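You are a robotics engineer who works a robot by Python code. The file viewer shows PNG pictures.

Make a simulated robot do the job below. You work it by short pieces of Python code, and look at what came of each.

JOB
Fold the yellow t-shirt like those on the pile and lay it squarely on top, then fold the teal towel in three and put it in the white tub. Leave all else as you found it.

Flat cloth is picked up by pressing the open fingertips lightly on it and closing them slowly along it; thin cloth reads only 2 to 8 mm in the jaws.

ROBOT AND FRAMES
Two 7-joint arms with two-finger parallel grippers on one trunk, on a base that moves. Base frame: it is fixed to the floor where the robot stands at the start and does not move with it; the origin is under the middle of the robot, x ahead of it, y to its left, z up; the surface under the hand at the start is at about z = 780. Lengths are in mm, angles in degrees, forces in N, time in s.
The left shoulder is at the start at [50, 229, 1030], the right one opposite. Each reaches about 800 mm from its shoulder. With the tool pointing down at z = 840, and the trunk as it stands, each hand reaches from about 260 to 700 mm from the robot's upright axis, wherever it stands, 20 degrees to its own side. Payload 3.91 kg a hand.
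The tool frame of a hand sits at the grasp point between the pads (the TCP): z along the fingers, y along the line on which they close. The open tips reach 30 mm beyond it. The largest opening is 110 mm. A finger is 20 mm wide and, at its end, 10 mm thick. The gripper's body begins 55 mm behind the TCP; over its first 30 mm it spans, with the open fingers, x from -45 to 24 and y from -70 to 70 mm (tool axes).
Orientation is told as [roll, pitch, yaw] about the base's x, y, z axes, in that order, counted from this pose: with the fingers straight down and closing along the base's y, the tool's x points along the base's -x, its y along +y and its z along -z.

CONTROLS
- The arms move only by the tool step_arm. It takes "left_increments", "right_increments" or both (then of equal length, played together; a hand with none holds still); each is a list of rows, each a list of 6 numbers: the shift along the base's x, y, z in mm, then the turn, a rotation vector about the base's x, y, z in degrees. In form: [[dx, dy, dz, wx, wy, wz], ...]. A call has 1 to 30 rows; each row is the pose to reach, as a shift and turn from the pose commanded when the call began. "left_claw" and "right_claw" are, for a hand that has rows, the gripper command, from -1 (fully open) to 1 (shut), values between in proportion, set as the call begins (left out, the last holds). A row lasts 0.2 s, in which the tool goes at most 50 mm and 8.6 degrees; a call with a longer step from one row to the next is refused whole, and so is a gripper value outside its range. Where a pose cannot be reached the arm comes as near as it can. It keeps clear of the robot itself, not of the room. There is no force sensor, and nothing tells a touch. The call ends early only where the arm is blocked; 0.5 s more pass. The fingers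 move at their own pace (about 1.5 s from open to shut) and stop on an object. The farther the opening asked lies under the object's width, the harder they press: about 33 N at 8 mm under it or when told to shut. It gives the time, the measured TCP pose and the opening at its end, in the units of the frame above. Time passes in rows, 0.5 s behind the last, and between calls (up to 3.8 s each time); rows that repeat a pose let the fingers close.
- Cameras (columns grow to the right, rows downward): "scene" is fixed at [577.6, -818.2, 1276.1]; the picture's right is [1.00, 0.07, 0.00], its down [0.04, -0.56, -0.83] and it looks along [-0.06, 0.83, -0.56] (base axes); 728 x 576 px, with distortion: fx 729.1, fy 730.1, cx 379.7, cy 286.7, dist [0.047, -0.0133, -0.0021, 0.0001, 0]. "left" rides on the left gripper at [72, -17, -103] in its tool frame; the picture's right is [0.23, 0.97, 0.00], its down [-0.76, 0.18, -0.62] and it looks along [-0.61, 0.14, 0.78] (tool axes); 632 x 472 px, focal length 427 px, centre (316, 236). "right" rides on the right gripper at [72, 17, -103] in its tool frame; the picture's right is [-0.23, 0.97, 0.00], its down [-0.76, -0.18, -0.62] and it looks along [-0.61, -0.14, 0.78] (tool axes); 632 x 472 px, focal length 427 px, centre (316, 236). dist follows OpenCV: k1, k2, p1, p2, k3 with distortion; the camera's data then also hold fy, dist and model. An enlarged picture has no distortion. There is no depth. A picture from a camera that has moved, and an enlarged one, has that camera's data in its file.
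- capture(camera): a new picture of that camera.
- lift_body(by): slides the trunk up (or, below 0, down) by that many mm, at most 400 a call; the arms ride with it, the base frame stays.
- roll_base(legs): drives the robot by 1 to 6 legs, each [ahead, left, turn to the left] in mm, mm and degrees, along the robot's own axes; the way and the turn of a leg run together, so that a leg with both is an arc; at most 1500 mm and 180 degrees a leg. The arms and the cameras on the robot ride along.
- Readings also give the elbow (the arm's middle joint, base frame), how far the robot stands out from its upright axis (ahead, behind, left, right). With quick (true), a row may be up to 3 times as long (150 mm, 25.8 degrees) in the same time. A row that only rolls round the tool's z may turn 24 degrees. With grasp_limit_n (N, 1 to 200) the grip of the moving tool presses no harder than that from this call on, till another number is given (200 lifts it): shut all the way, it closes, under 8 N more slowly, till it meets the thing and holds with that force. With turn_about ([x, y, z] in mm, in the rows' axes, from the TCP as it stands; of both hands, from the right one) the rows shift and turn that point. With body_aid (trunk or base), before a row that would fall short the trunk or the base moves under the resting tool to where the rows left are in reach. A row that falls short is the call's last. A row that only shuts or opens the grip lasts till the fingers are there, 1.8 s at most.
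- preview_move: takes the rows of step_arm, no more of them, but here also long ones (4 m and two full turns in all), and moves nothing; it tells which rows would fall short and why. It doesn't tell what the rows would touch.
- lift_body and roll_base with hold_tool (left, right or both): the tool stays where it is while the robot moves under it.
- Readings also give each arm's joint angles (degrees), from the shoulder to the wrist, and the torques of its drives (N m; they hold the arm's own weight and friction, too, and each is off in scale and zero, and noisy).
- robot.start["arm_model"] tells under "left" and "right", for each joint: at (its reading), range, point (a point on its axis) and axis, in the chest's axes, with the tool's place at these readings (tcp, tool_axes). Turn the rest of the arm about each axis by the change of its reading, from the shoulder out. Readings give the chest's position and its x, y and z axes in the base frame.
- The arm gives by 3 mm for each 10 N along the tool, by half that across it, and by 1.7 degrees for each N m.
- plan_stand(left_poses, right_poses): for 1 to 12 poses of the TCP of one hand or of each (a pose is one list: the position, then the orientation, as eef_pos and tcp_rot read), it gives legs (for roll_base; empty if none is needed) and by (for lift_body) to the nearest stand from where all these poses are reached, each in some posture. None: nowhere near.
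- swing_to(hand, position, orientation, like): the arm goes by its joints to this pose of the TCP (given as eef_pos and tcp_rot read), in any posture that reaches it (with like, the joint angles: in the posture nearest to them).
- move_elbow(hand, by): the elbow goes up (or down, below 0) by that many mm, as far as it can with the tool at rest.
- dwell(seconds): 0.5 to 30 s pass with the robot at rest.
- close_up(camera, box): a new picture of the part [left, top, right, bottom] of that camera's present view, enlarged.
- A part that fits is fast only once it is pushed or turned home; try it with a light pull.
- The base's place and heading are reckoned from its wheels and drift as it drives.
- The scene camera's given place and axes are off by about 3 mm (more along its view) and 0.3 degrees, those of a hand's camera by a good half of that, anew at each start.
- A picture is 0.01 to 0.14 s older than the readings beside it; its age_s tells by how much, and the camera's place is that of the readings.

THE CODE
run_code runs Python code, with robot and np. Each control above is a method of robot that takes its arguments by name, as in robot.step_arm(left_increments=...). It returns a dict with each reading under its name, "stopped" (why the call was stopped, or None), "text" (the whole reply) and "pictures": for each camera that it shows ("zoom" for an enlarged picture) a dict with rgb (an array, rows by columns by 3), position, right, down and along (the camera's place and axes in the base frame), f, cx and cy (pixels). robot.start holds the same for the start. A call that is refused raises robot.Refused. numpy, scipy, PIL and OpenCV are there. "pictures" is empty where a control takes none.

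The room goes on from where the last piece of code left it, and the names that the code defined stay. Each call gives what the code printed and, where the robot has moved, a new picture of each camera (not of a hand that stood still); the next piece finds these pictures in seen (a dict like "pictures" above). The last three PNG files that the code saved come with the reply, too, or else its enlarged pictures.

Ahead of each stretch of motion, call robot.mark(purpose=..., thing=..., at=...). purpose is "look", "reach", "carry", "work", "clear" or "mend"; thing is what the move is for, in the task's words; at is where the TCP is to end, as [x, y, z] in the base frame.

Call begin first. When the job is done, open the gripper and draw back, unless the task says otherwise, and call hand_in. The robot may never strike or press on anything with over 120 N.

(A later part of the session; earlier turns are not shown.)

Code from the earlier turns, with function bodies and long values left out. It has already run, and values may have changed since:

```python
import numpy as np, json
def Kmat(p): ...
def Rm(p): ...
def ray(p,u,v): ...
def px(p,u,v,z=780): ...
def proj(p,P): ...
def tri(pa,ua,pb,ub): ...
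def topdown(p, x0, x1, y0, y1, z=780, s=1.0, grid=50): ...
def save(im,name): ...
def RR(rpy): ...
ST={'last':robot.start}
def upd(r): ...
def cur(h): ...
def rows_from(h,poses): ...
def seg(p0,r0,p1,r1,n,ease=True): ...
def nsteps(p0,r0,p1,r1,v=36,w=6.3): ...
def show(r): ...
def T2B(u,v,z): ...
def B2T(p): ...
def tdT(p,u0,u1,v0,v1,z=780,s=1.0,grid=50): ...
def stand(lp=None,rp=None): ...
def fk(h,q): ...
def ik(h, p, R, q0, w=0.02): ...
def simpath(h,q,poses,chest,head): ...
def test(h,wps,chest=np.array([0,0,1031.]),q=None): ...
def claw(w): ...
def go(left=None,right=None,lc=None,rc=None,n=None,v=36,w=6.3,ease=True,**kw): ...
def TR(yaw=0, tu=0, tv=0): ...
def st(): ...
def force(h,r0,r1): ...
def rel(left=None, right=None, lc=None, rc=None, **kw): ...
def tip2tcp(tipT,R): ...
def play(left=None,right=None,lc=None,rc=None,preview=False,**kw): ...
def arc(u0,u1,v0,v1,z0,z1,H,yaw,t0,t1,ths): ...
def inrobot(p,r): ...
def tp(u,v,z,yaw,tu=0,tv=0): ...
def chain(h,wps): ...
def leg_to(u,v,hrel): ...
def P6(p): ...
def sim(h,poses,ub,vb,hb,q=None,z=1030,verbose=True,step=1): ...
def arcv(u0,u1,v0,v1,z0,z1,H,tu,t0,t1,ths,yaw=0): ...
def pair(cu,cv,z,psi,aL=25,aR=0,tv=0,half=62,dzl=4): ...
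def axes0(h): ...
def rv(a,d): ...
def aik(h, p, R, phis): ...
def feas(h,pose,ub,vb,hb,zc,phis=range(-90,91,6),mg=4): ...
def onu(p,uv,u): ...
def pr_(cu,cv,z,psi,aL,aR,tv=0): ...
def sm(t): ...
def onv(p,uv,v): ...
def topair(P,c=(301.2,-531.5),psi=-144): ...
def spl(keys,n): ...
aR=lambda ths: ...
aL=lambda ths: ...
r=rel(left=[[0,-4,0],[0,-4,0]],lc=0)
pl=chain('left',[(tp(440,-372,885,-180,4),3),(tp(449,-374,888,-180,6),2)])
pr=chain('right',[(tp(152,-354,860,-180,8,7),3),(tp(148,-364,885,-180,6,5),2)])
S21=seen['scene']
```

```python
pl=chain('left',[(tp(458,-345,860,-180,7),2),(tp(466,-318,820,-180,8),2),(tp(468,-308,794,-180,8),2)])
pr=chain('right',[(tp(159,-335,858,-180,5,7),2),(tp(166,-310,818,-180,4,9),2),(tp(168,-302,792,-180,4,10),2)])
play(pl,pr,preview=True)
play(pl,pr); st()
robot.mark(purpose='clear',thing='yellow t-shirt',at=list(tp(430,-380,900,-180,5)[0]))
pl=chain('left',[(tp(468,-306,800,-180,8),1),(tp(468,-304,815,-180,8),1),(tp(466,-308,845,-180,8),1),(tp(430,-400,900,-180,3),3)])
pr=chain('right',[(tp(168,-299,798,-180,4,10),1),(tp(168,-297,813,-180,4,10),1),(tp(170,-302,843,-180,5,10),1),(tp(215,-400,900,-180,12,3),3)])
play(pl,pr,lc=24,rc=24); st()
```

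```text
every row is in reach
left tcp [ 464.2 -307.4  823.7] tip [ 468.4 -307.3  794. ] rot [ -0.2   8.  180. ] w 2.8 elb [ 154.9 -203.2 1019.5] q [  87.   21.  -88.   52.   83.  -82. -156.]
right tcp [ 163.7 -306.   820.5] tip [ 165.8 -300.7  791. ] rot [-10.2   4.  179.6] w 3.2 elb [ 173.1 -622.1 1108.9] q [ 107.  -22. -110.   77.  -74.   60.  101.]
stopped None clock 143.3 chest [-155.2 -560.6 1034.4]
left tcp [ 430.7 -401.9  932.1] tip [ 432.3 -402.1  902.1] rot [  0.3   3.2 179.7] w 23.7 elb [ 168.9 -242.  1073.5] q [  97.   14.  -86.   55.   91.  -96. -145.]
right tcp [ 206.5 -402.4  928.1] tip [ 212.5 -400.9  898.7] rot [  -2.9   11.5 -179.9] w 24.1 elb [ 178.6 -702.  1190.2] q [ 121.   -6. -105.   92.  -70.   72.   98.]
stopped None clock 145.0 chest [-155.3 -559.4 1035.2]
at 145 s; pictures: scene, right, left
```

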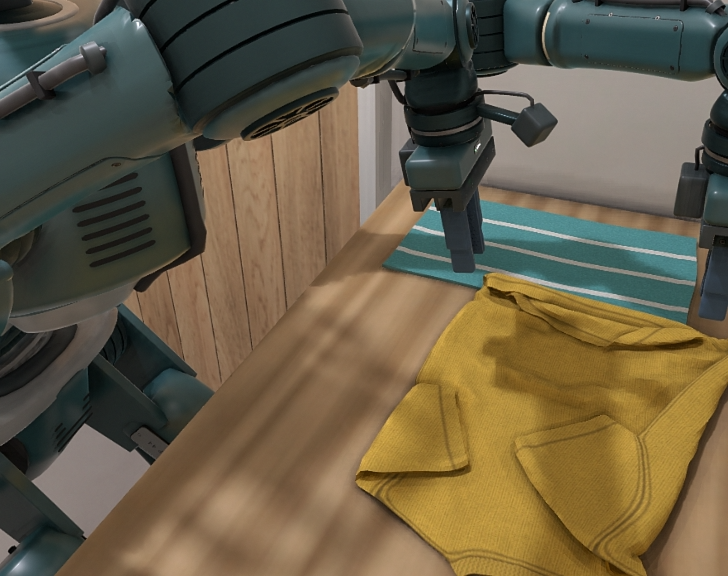

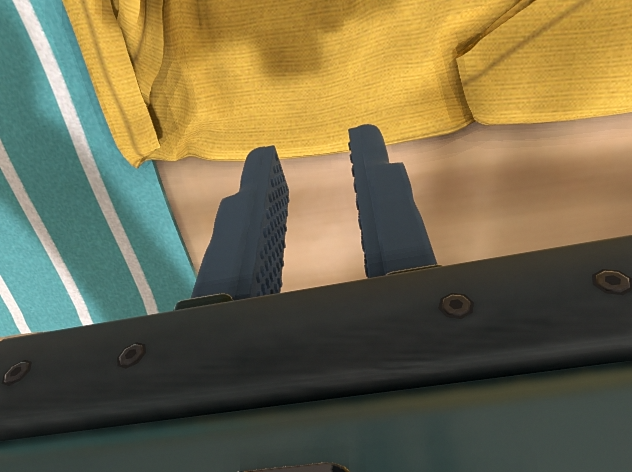

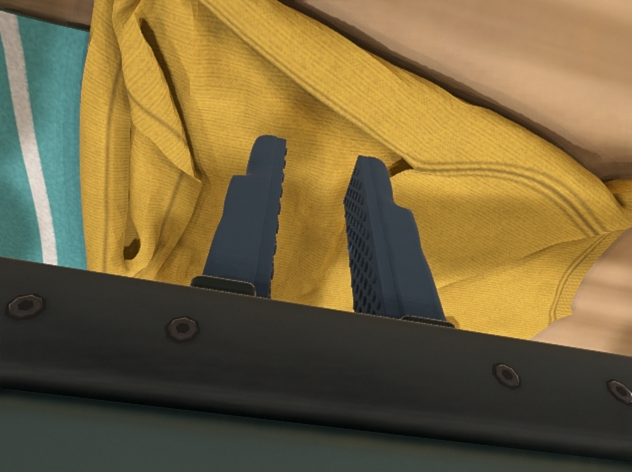

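```python
S22=seen['scene'];L22=seen['left']
save(tdT(S22,100,500,-720,-220,s=2.2,z=787,grid=20),'td_s.png')
save(tdT(L22,100,500,-720,-220,s=2.2,z=787,grid=20),'td_l.png')
a=robot.close_up(camera='scene',box=[450,250,728,400])['pictures']['zoom']; save(a['rgb'],'a.png')
```

```text
at 145 s; pictures: td_s.png, td_l.png, a.png
```

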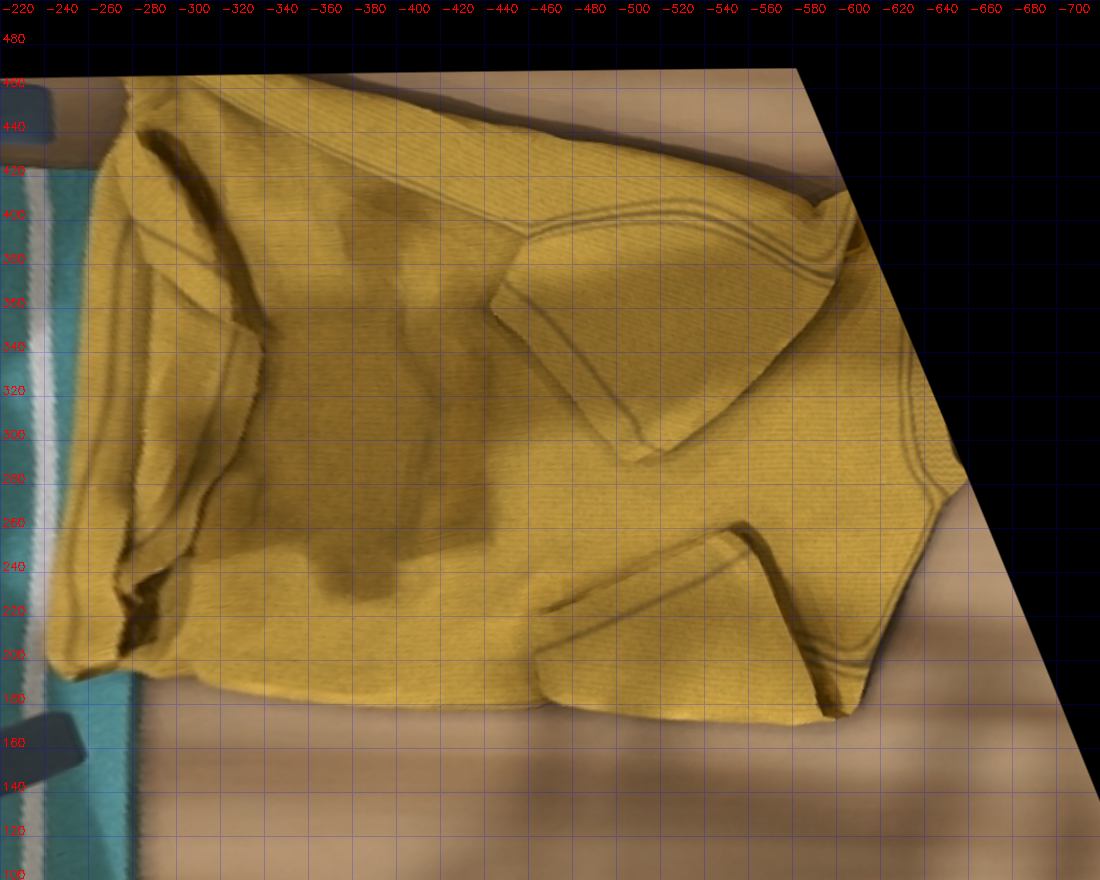

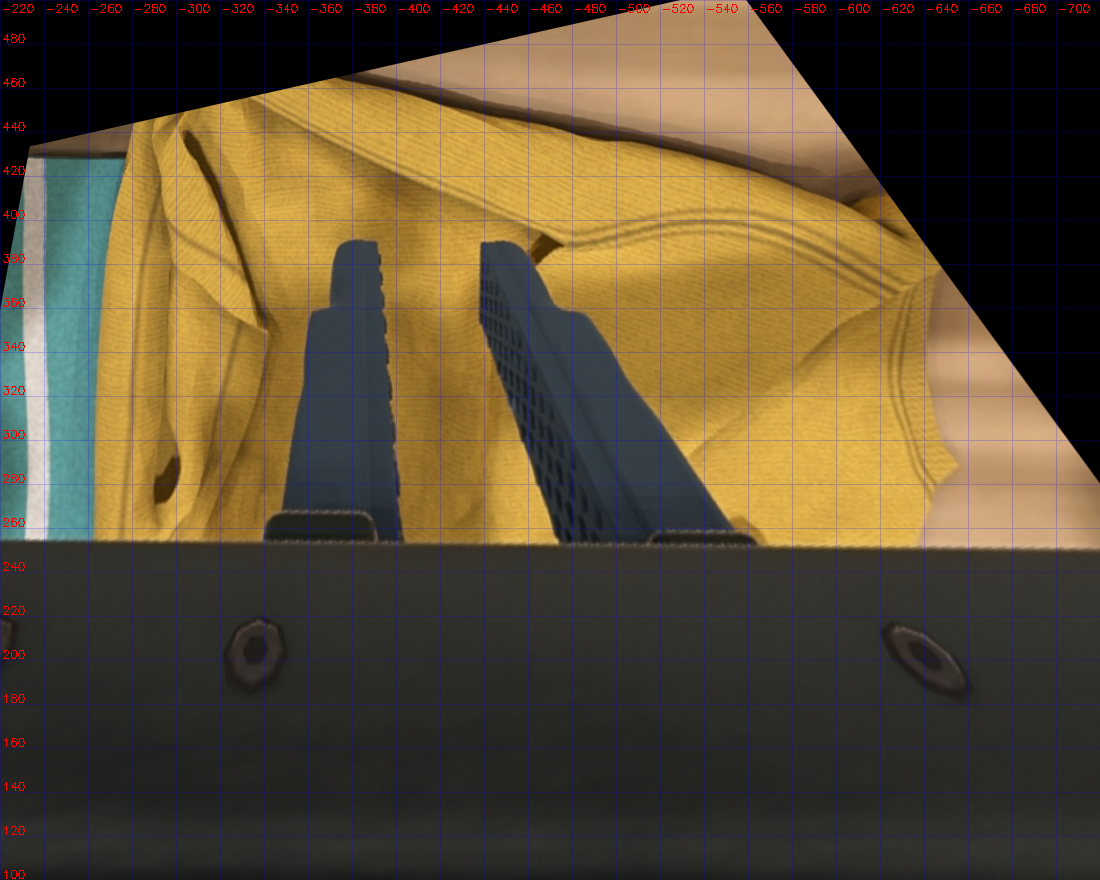

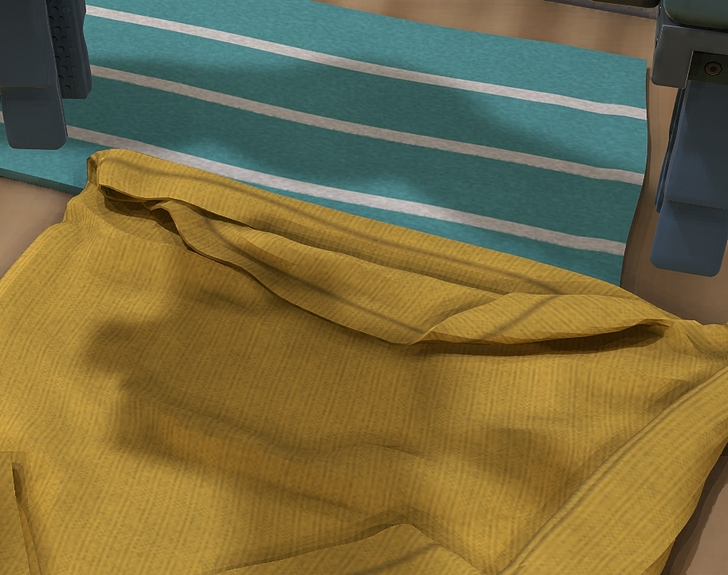

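```python
robot.mark(purpose='mend',thing='yellow t-shirt, slide it clear of the towel',at=list(tp(325,-752,783,-90)[0]))
pr=seg(*cur('right'),*tp(325,-617,825,-90,0.7),14)
play(None,pr,preview=True)
ra=play(None,pr,rc=80); st()
```

```text
every row is in reach
left tcp [ 431.  -401.3  932.6] tip [ 432.7 -401.4  902.6] rot [  0.3   3.2 179.7] w 23.7 elb [ 168.9 -242.  1073.5] q [  97.   14.  -86.   55.   91.  -96. -145.]
right tcp [ 321.6 -618.2  854.5] tip [ 321.9 -618.   824.5] rot [  0.7   0.3 -90.3] w 80.1 elb [ 201.8 -887.6 1101.8] q [ 105.   29. -108.   97.  -79.   78.  -19.]
stopped None clock 148.2 chest [-155.4 -559.6 1035.1]
at 148 s; pictures: scene, right
```

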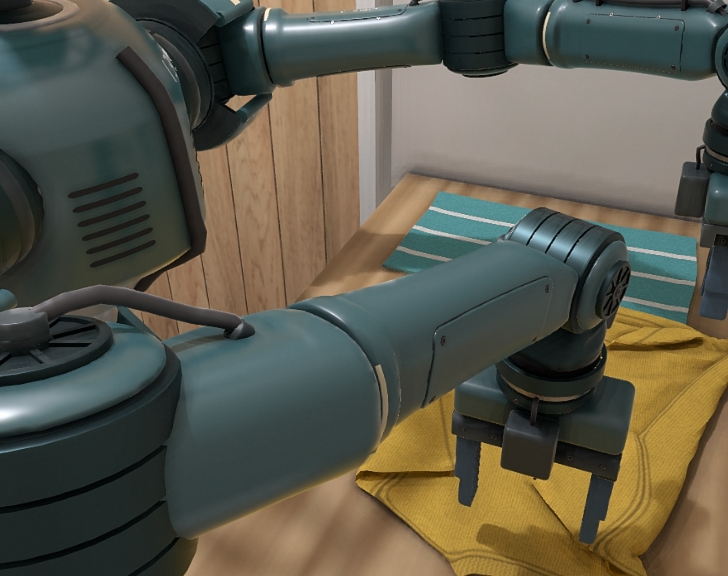

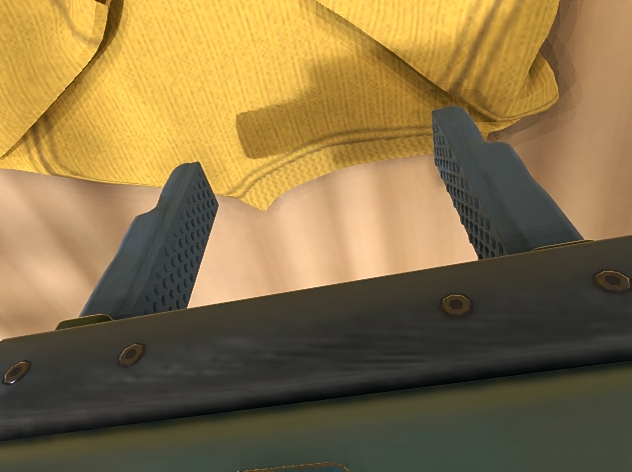

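```python
fr=[0.35,0.68,0.87,0.96,1]
rb=rel(right=[[4*f,2*f,-44.5*f] for f in fr]); print(B2T(rb['right_eef_pos']),force('right',ra,rb))
rb=rel(right=[[0,-135*sm(t),0] for t in np.linspace(0,1,11)[1:]]); st(); print(force('right',ra,rb))
```

```text
[ 326.9 -613.6  813. ] [-1.3 -1.3  5.7]
left tcp [ 429.9 -399.1  932.1] tip [ 431.5 -399.3  902.1] rot [  0.3   3.2 179.7] w 23.7 elb [ 168.1 -243.3 1075. ] q [  97.   14.  -86.   55.   91.  -96. -145.]
right tcp [ 327.6 -750.2  813.1] tip [ 328.1 -749.9  783.1] rot [  0.9   0.5 -90.4] w 80.1 elb [ 150.1 -984.2 1081.2] q [ 104.   49. -115.  103.  -84.   74.  -32.]
stopped None clock 151.9 chest [-155.9 -560.  1035.9]
[-1.8 -2.4  7.9]
at 152 s; pictures: scene, right
```

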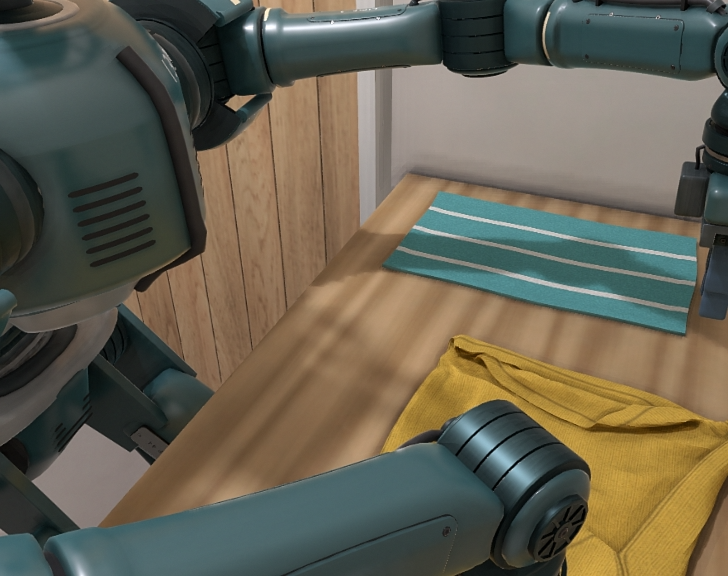

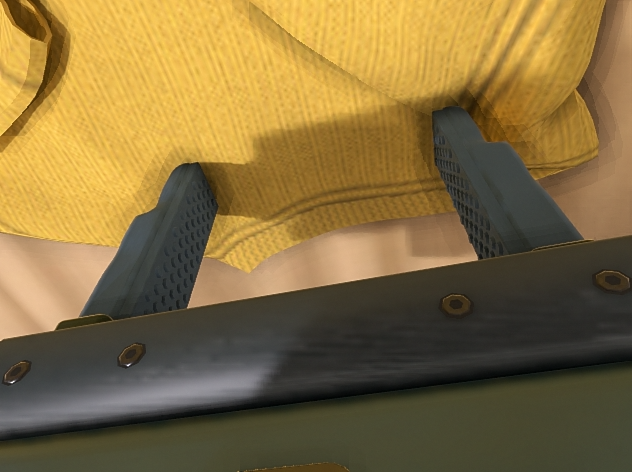

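```python
S23=seen['scene']
L23=robot.capture(camera='left')['pictures']['left']
a=robot.close_up(camera='scene',box=[430,310,728,480])['pictures']['zoom']; save(a['rgb'],'a.png')
save(L23['rgb'],'l.png')
save(tdT(S23,140,500,-620,-320,s=2.8,z=790,grid=20),'td_s.png')
```

```text
at 152 s; pictures: a.png, l.png, td_s.png
```

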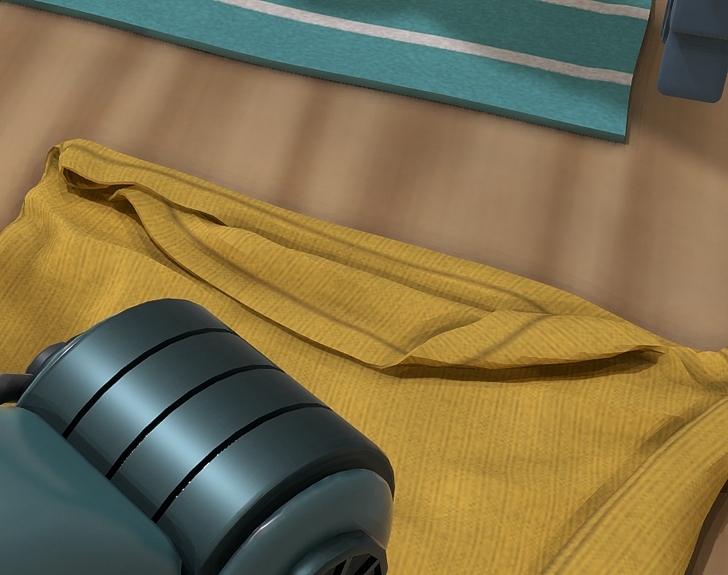

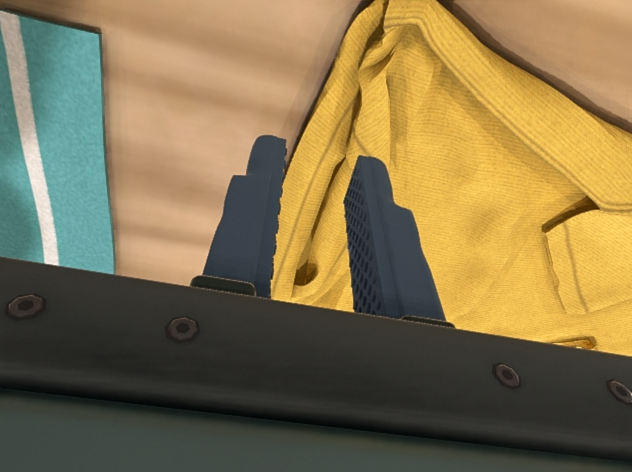

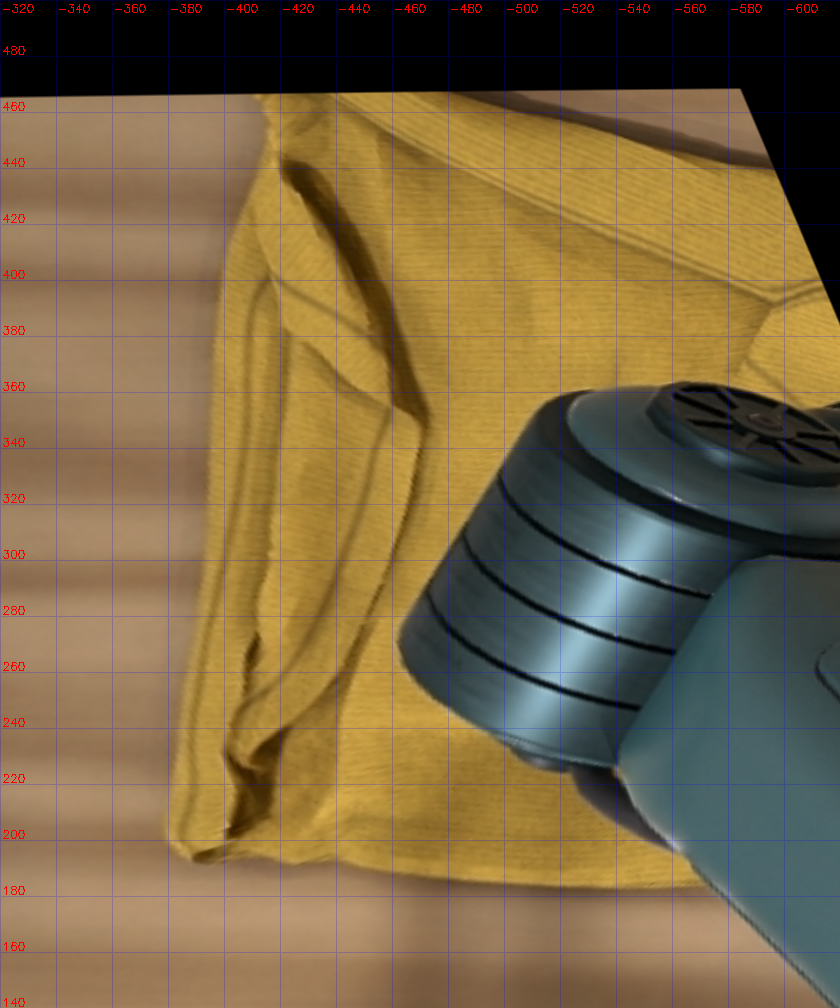

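```python
robot.mark(purpose='mend',thing='yellow t-shirt, smooth the hem flat',at=list(tp(330,-335,786,-90)[0]))
pl=seg(*cur('left'),*tp(333,-494,806,-90),14)+[tp(333,-495,792,-90),tp(333,-491,787,-90)]
pl+= [tp(333,v,786.5,-90) for v in np.linspace(-491,-335,9)[1:]]+[tp(333,-330,805,-90),tp(325,-345,850,-90),tp(315,-365,885,-90)]
play(pl,None,preview=True)
play(pl,None,lc=100); st()
```

```text
every row is in reach
left tcp [ 313.5 -363.1  914. ] tip [ 313.3 -363.2  884. ] rot [ -0.3  -0.1 -90. ] w 100.1 elb [ 115.9 -139.4 1065.6] q [ 96.  35. -86.  92.  95. -97. -38.]
right tcp [ 327.9 -750.   813.1] tip [ 328.3 -749.8  783.1] rot [  0.8   0.4 -90.4] w 80.1 elb [ 150.8 -982.  1084.5] q [ 105.   49. -115.  103.  -84.   74.  -32.]
stopped None clock 158.3 chest [-155.8 -560.1 1035.8]
at 158 s; pictures: scene, left
```

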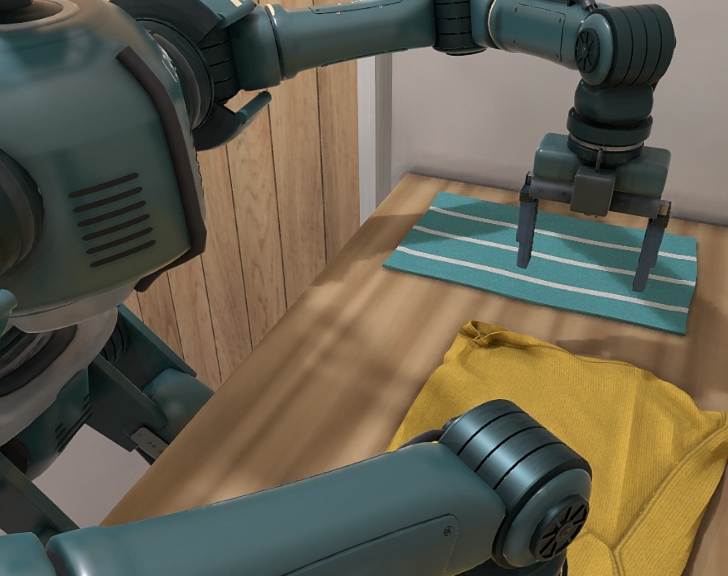

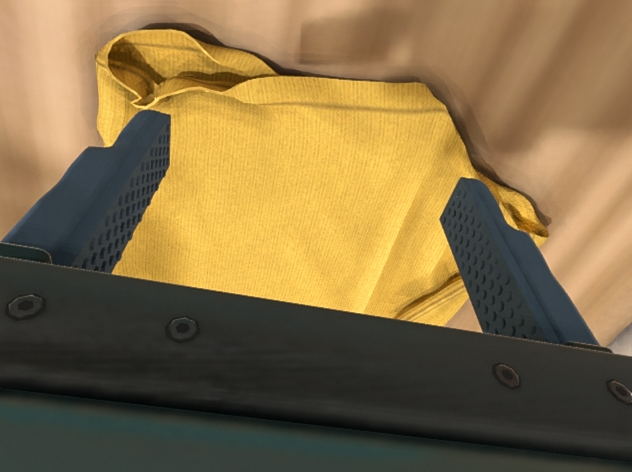

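```python
S24=seen['scene'];L24=seen['left']
a=robot.close_up(camera='scene',box=[430,300,728,480])['pictures']['zoom']; save(a['rgb'],'a.png')
b=robot.close_up(camera='left',box=[420,120,600,255])['pictures']['zoom']; save(b['rgb'],'b.png')
save(tdT(L24,140,540,-560,-300,s=2.5,z=787,grid=20),'td_l.png')
```

```text
at 158 s; pictures: a.png, b.png, td_l.png
```

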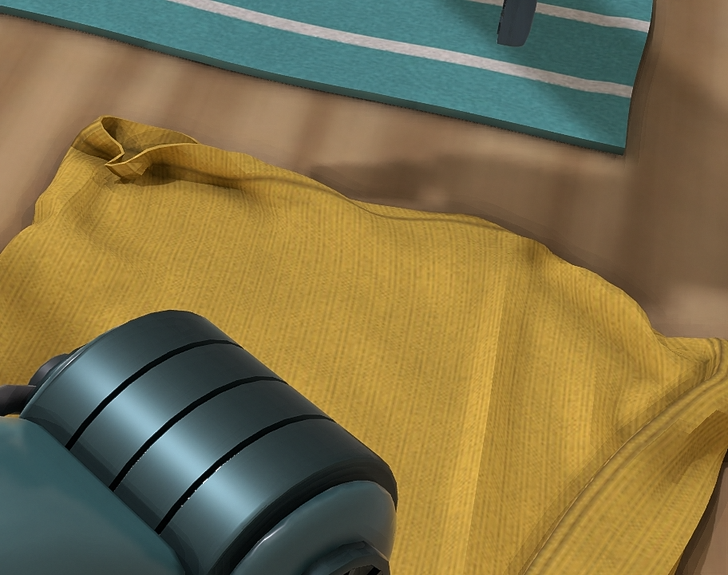

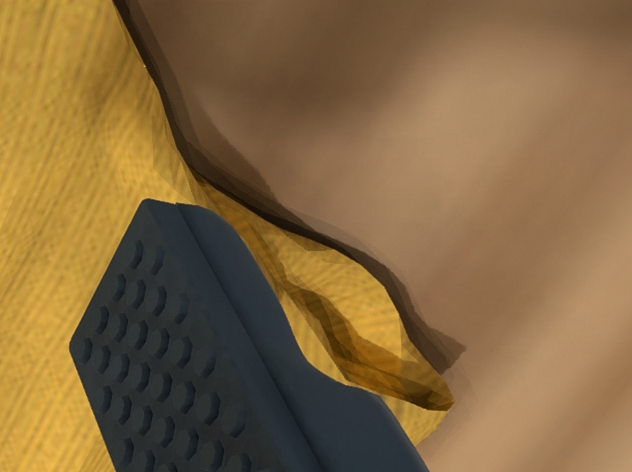

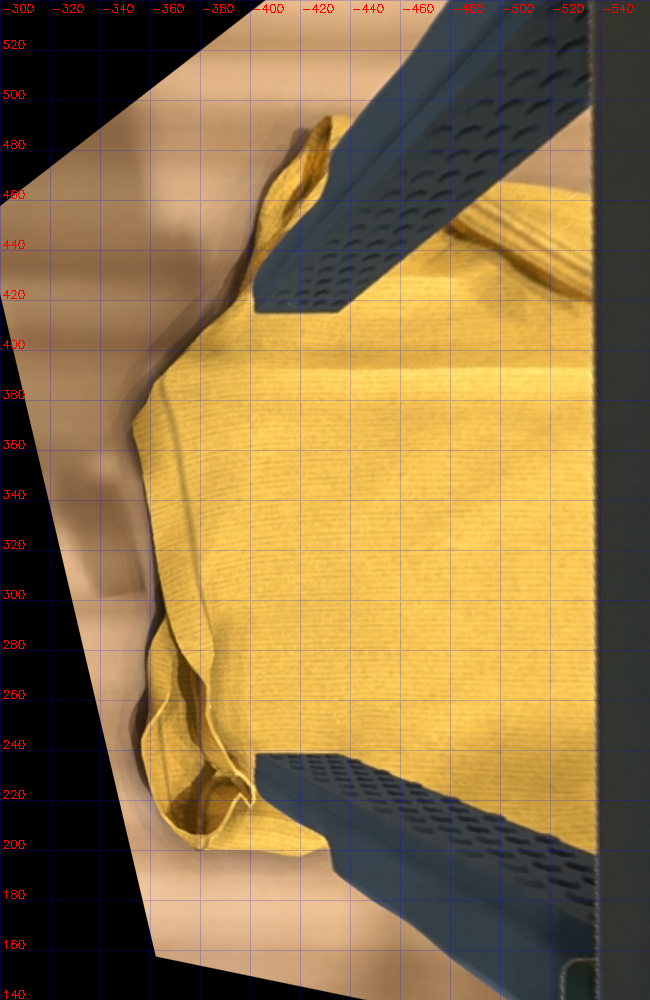

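```python
P,e=tri(L24,(140,105),a,(113,165)); print(B2T(P),e)
P,e=tri(L24,(102,60),a,(100,120)); print(B2T(P),e)
robot.mark(purpose='reach',thing='yellow t-shirt, near hem corner and sleeve',at=list(tp(250,-690,790,-90)[0]))
pr=chain('right',[(tp(328,-749,800,-90),1),(tp(322,-742,830,-90),1),(tp(245,-672,868,-90),4)])
pl=seg(*cur('left'),*tp(222,-395,850,-90),6)
play(pl,pr,preview=True)
play(pl,pr,lc=36,rc=36); st()
```

```text
[ 223.4 -395.1  798.5] 5.1713653029250874
[ 209.4 -373.4  804.1] 2.165232414633923
every row is in reach
left tcp [ 224.4 -397.2  876.6] tip [ 224.5 -397.2  846.6] rot [  0.2   0.1 -90.1] w 35.8 elb [ 102.5 -121.6 1047.7] q [ 92.  40. -87. 116.  93. -94. -20.]
right tcp [ 244.3 -668.8  897.4] tip [ 244.3 -668.9  867.4] rot [  0.1  -0.2 -89.8] w 36.0 elb [ 158.9 -955.5 1134.9] q [ 115.   42. -109.  118.  -75.   80.  -13.]
stopped None clock 160.1 chest [-154.9 -560.3 1039.3]
at 160 s; pictures: scene, right, left
```

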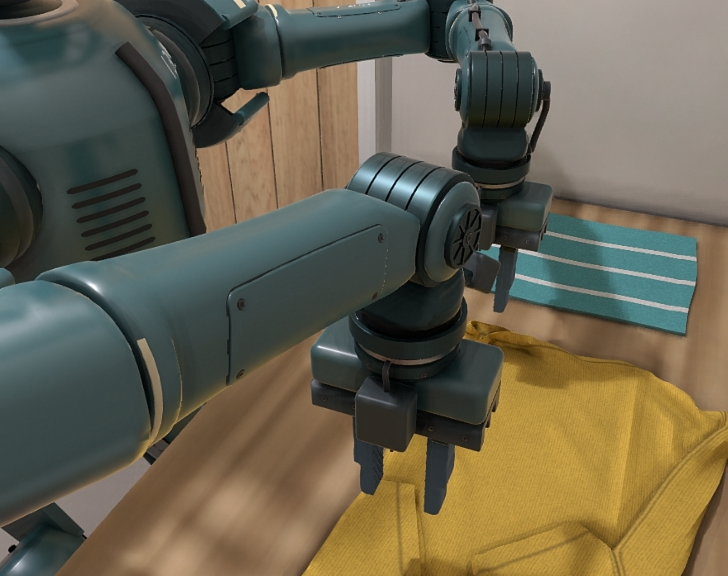

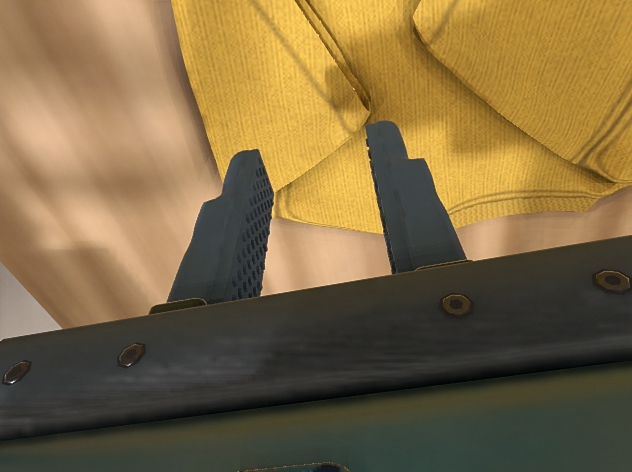

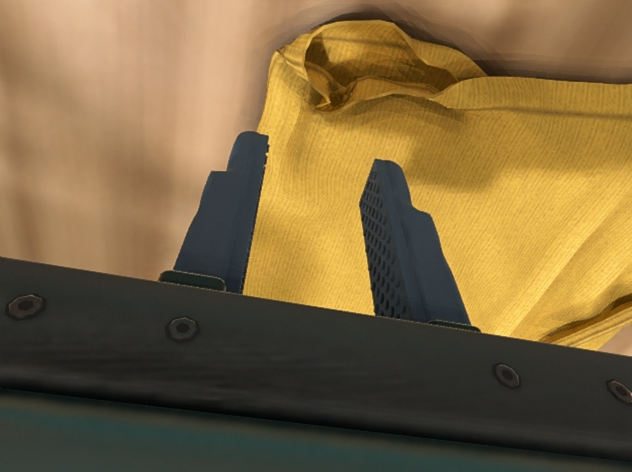

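```python
S25=seen['scene'];L25=seen['left'];R25=seen['right']
a=robot.close_up(camera='left',box=[250,0,490,180])['pictures']['zoom']; save(a['rgb'],'a.png')
b=robot.close_up(camera='right',box=[220,0,500,210])['pictures']['zoom']; save(b['rgb'],'b.png')
save(tdT(R25,140,500,-840,-600,s=2.8,z=786,grid=20),'td_r.png')
print('sleeve tip',B2T(px(R25,369,112,z=788)))
for p_,q_ in (((140,105),(322,106)),((102,60),(274,55)),((240,100),(442,92))):
    P,e=tri(L24,p_,L25,q_); print(B2T(P),round(e,1))
```

```text
sleeve tip [ 267.4 -688.4  788. ]
[ 225.  -395.5  795.4] 1.5
[ 199.6 -383.5  777.6] 0.5
[ 276.3 -379.3  794. ] 4.9
at 160 s; pictures: a.png, b.png, td_r.png
```

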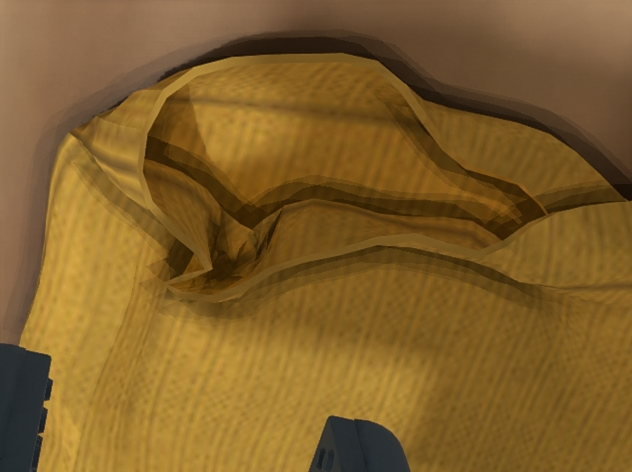

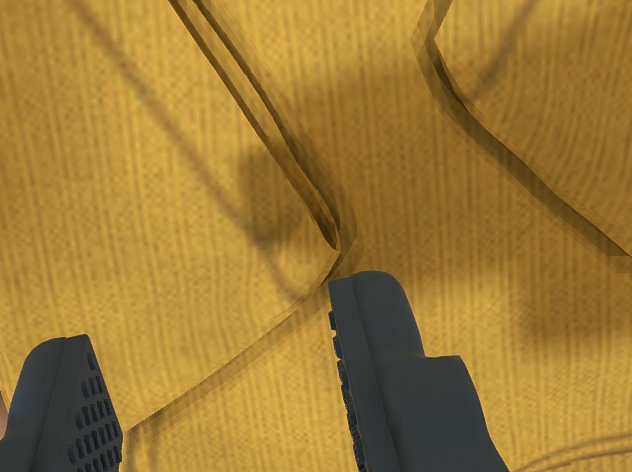

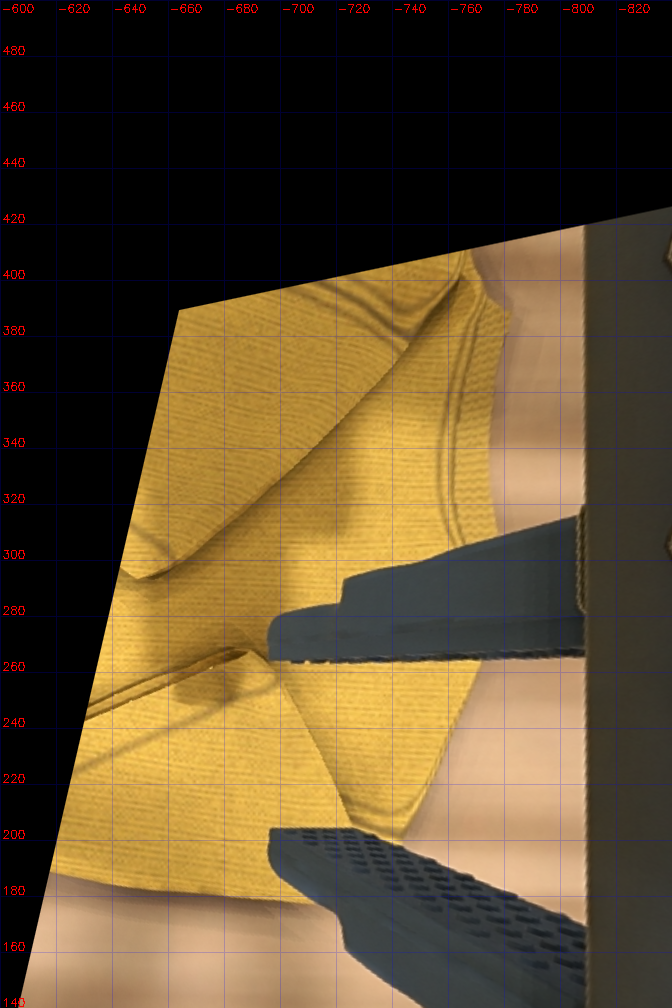

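```python
robot.mark(purpose='mend',thing='yellow t-shirt, smooth the near hem corner',at=list(tp(178,-335,786,-90)[0]))
ra=ST['last']
pl=chain('left',[(tp(236,-424,815,-90),2),(tp(240,-428,792,-90),1),(tp(238,-424,786,-90),1),(tp(180,-335,785.5,-90),6),(tp(178,-333,805,-90),1),(tp(196,-362,835,-90),2)])
pr=chain('right',[(tp(253,-682,830,-90),5),(tp(253,-683,795,-90),4),(tp(253,-683,782.5,-90),4)])
rb=play(pl,pr,lc=8,rc=42); st(); print(force('right',ra,rb))
```

```text
left tcp [ 195.7 -362.7  867.5] tip [ 195.7 -362.6  837.5] rot [  0.1   0.1 -90.1] w 7.2 elb [  75.2  -87.  1047.3] q [ 92.  48. -88. 123.  93. -92. -21.]
right tcp [ 255.8 -682.9  813.5] tip [ 255.8 -683.   783.5] rot [  0.   -0.1 -89.8] w 42.2 elb [ 169.4 -957.8 1097.7] q [ 106.   43. -116.  117.  -86.   72.  -14.]
stopped None clock 163.2 chest [-155.3 -560.1 1038.9]
[-0.8 -2.1  7. ]
at 163 s; pictures: scene, right, left
```

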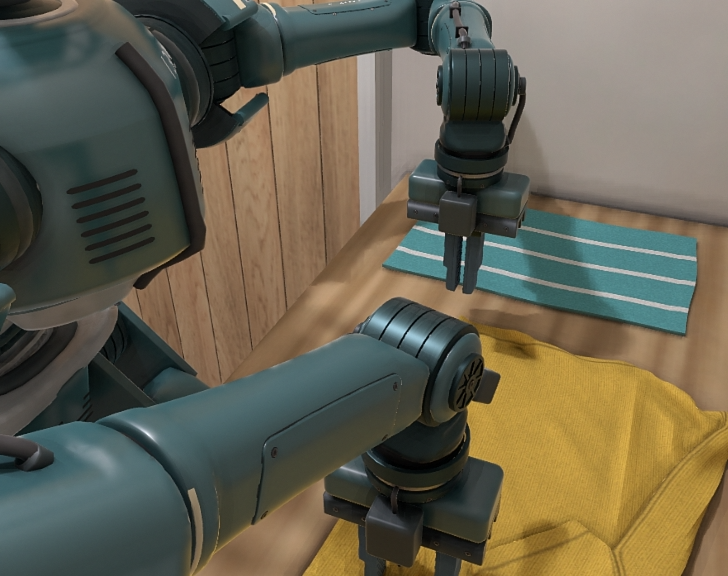

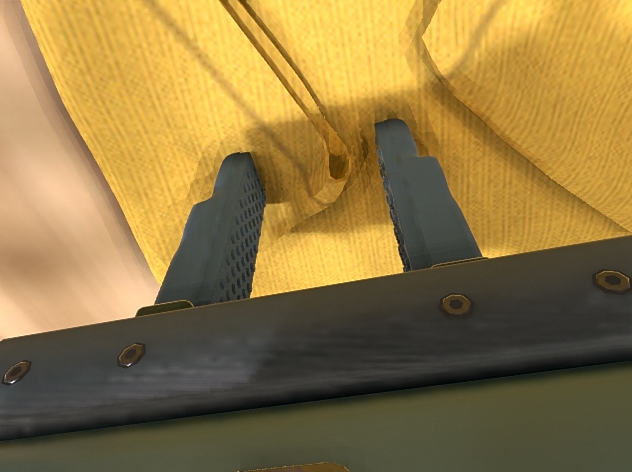

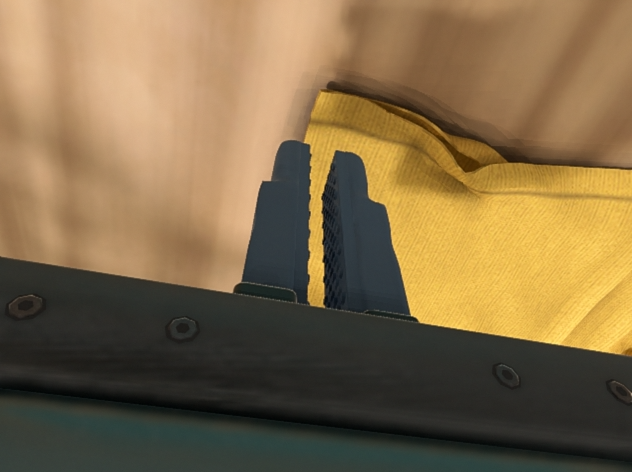

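```python
L26=seen['left']
c=B2T(px(L26,321,90,z=786)); e=B2T(px(L26,306,135,z=785)); print(c,e,B2T(px(L26,560,165,z=785)))
save(tdT(L26,140,420,-520,-300,s=3,z=786,grid=20),'td_l.png')
```

```text
[ 195.6 -353.4  786. ] [ 193.8 -376.1  785. ] [ 319.6 -362.9  785. ]
at 163 s; pictures: td_l.png
```

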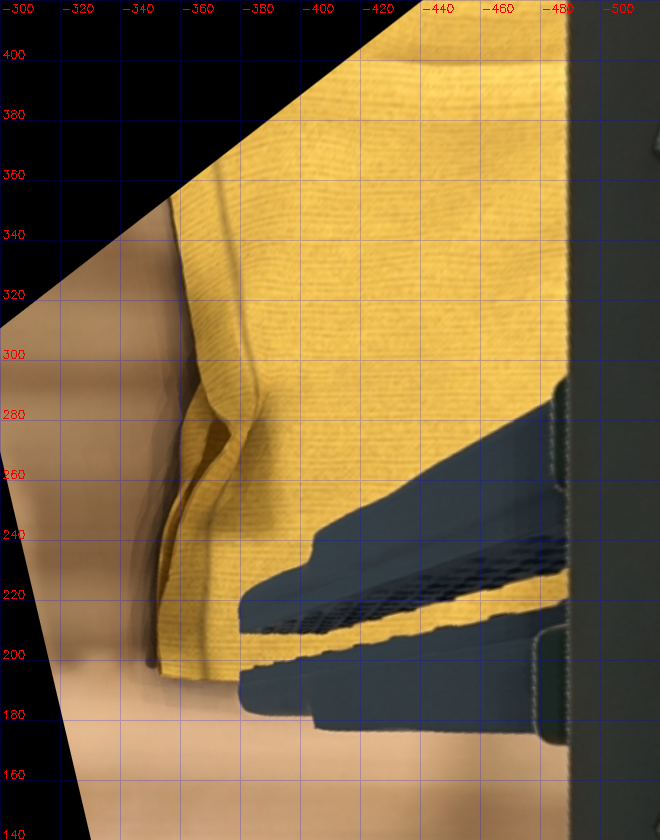

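```python
robot.mark(purpose='work',thing='yellow t-shirt, pinch the near side again',at=list(tp(227,-367,782,-90)[0]))
ra=ST['last']
fr=[0.35,0.68,0.87,0.96,1]
rb=rel(left=[[17.5*min(1,1.4*f),-4.5*f,-58.3*f] for f in fr],lc=32); print(B2T(rb['left_eef_pos']),force('left',ra,rb))
rel(left=[[5,0,0]],right=[[-7,0,1.8]],lc=22,rc=28)
rel(left=[[5,0,0]],right=[[-6.5,0,0]],lc=12,rc=15)
r=rel(left=[[4,0,0],[4,0,0]],right=[[-5,0,0],[-5,0,0]],lc=0,rc=0); st()
```

```text
[ 211.7 -365.6  812.6] [-0.6  1.5  9.8]
left tcp [ 225.3 -366.6  811.7] tip [ 225.5 -366.6  781.7] rot [  0.4  -0.1 -89.9] w 3.7 elb [  82.5  -98.7 1017.4] q [ 85.  45. -91. 116.  84. -87. -24.]
right tcp [ 235.2 -684.2  815. ] tip [ 235.3 -684.1  785. ] rot [  0.2   0.2 -90. ] w 5.9 elb [ 161.7 -964.6 1095.3] q [ 106.   44. -116.  121.  -87.   72.  -10.]
stopped None clock 167.0 chest [-155.9 -559.8 1038.3]
at 167 s; pictures: scene, right, left
```

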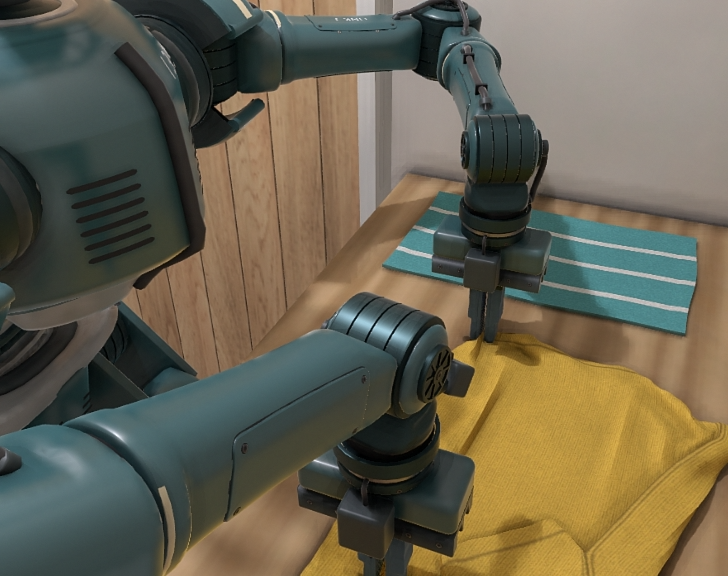

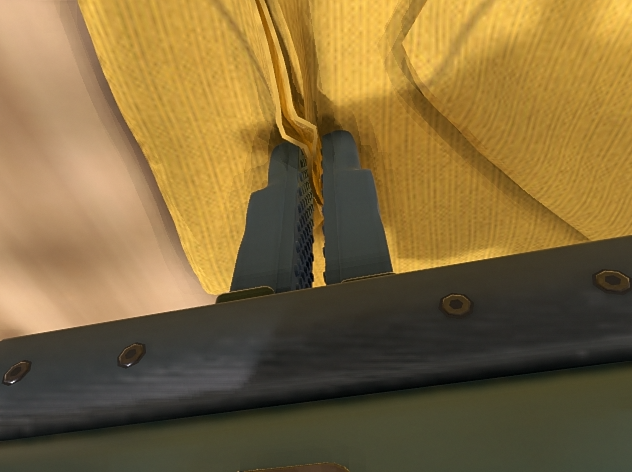

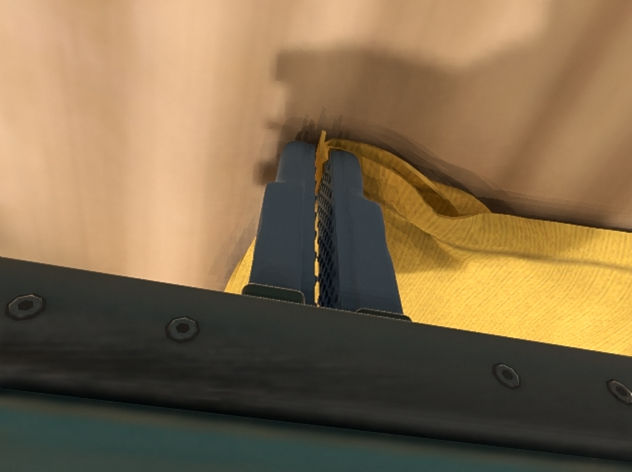

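```python
b=robot.close_up(camera='right',box=[220,0,500,280])
c=robot.close_up(camera='scene',box=[420,330,728,576])
```

```text
at 167 s; pictures: 268_zoom.png, 269_zoom.png
```

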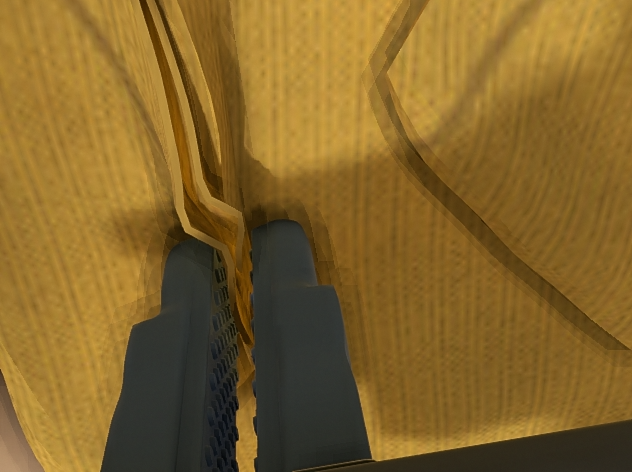

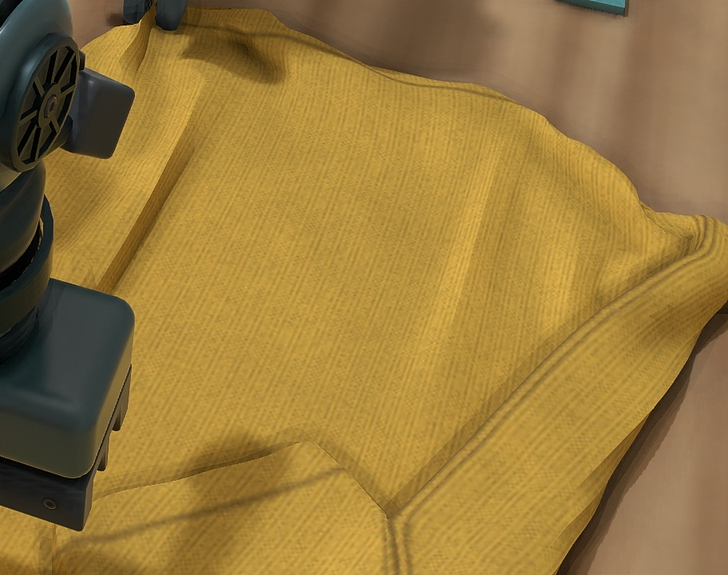

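```python
robot.mark(purpose='mend',thing='yellow t-shirt, take the sleeve alone',at=list(tp(238,-684,801,-90)[0]))
rel(right=[[2,0,3],[4,0,9],[4,0,16]],rc=19)
b=robot.close_up(camera='right',box=[220,0,500,280]); st()
```

```text
left tcp [ 225.6 -366.6  811.7] tip [ 225.7 -366.8  781.7] rot [  0.2  -0.3 -89.9] w 3.7 elb [  82.5  -98.7 1017.4] q [ 85.  45. -91. 116.  85. -87. -25.]
right tcp [ 240.  -684.4  828.7] tip [ 239.9 -684.4  798.7] rot [ -0.2   0.  -90.1] w 19.2 elb [ 162.7 -964.1 1099.9] q [ 108.   45. -114.  120.  -85.   74.  -12.]
stopped None clock 168.0 chest [-155.9 -559.9 1038.3]
at 168 s; pictures: scene, right, 271_zoom.png
```

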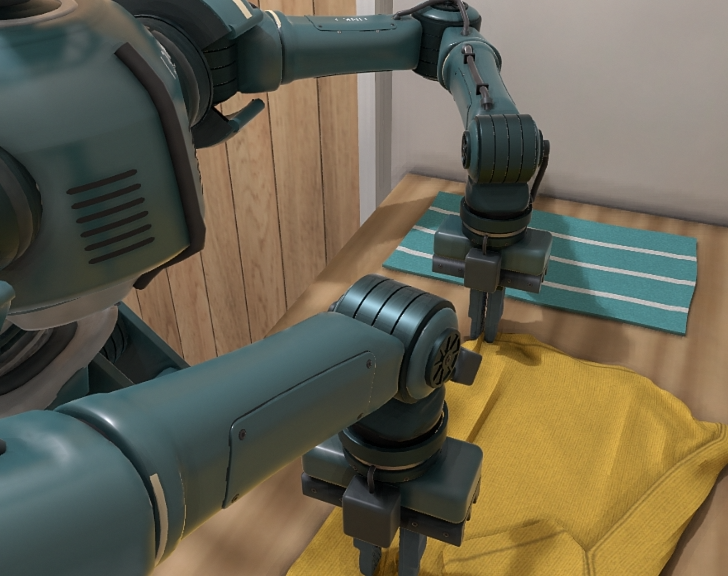

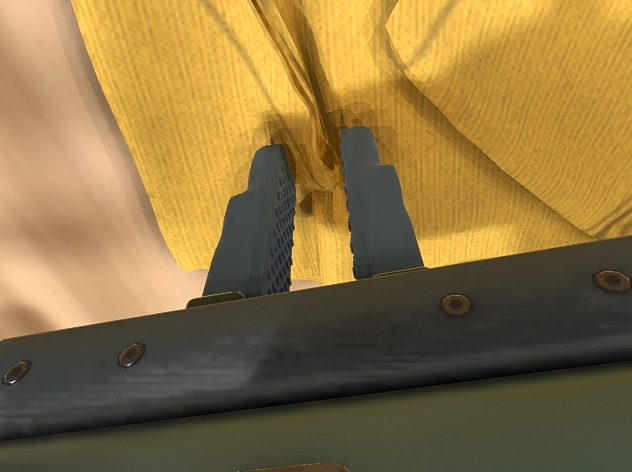

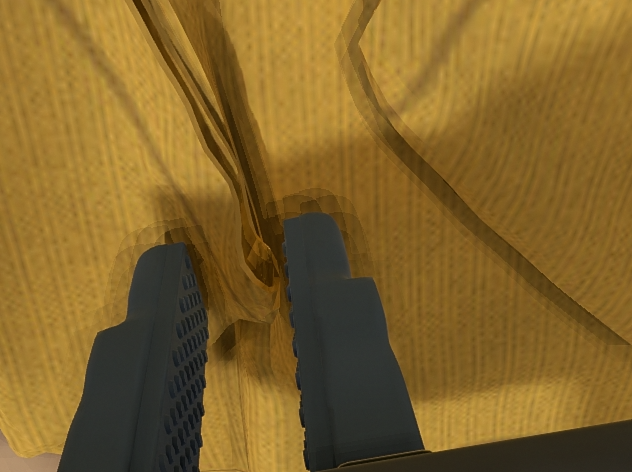

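```python
r=rel(right=[[2,0,2.5],[2,0,2.5],[2,0,2.5]],rc=0); print(r['right_grip_width'])
if r['right_grip_width']>1.2:
    robot.mark(purpose='work',thing='yellow t-shirt, fold the near side in',at=list(tp(360,-690,800,-90)[0]))
    aL=lambda ths: arc(225.6,297,-366.7,-372,781.7,792,30,-90,0,-12,ths)
    aR=lambda ths: arc(242,362,-684.4,-694,801,800,62,-90,0,-20,ths)
    ths=[10,22,35,50,65,80]
    play(aL(ths),aR(ths)); st()
```

```text
2.3
left tcp [ 260.1 -367.5  841.9] tip [ 257.2 -367.4  812. ] rot [ -5.6   0.1 -90.1] w 3.6 elb [ 104.3 -120.7 1035. ] q [ 89.  39. -90. 104.  94. -92. -32.]
right tcp [ 295.5 -688.8  890.3] tip [ 291.  -688.8  860.6] rot [ -8.7   0.2 -89.8] w 2.3 elb [ 171.4 -944.  1114. ] q [ 109.   41. -108.  101.  -69.   86.  -28.]
stopped None clock 170.8 chest [-154.6 -560.6 1038.9]
at 171 s; pictures: scene, right, left
```

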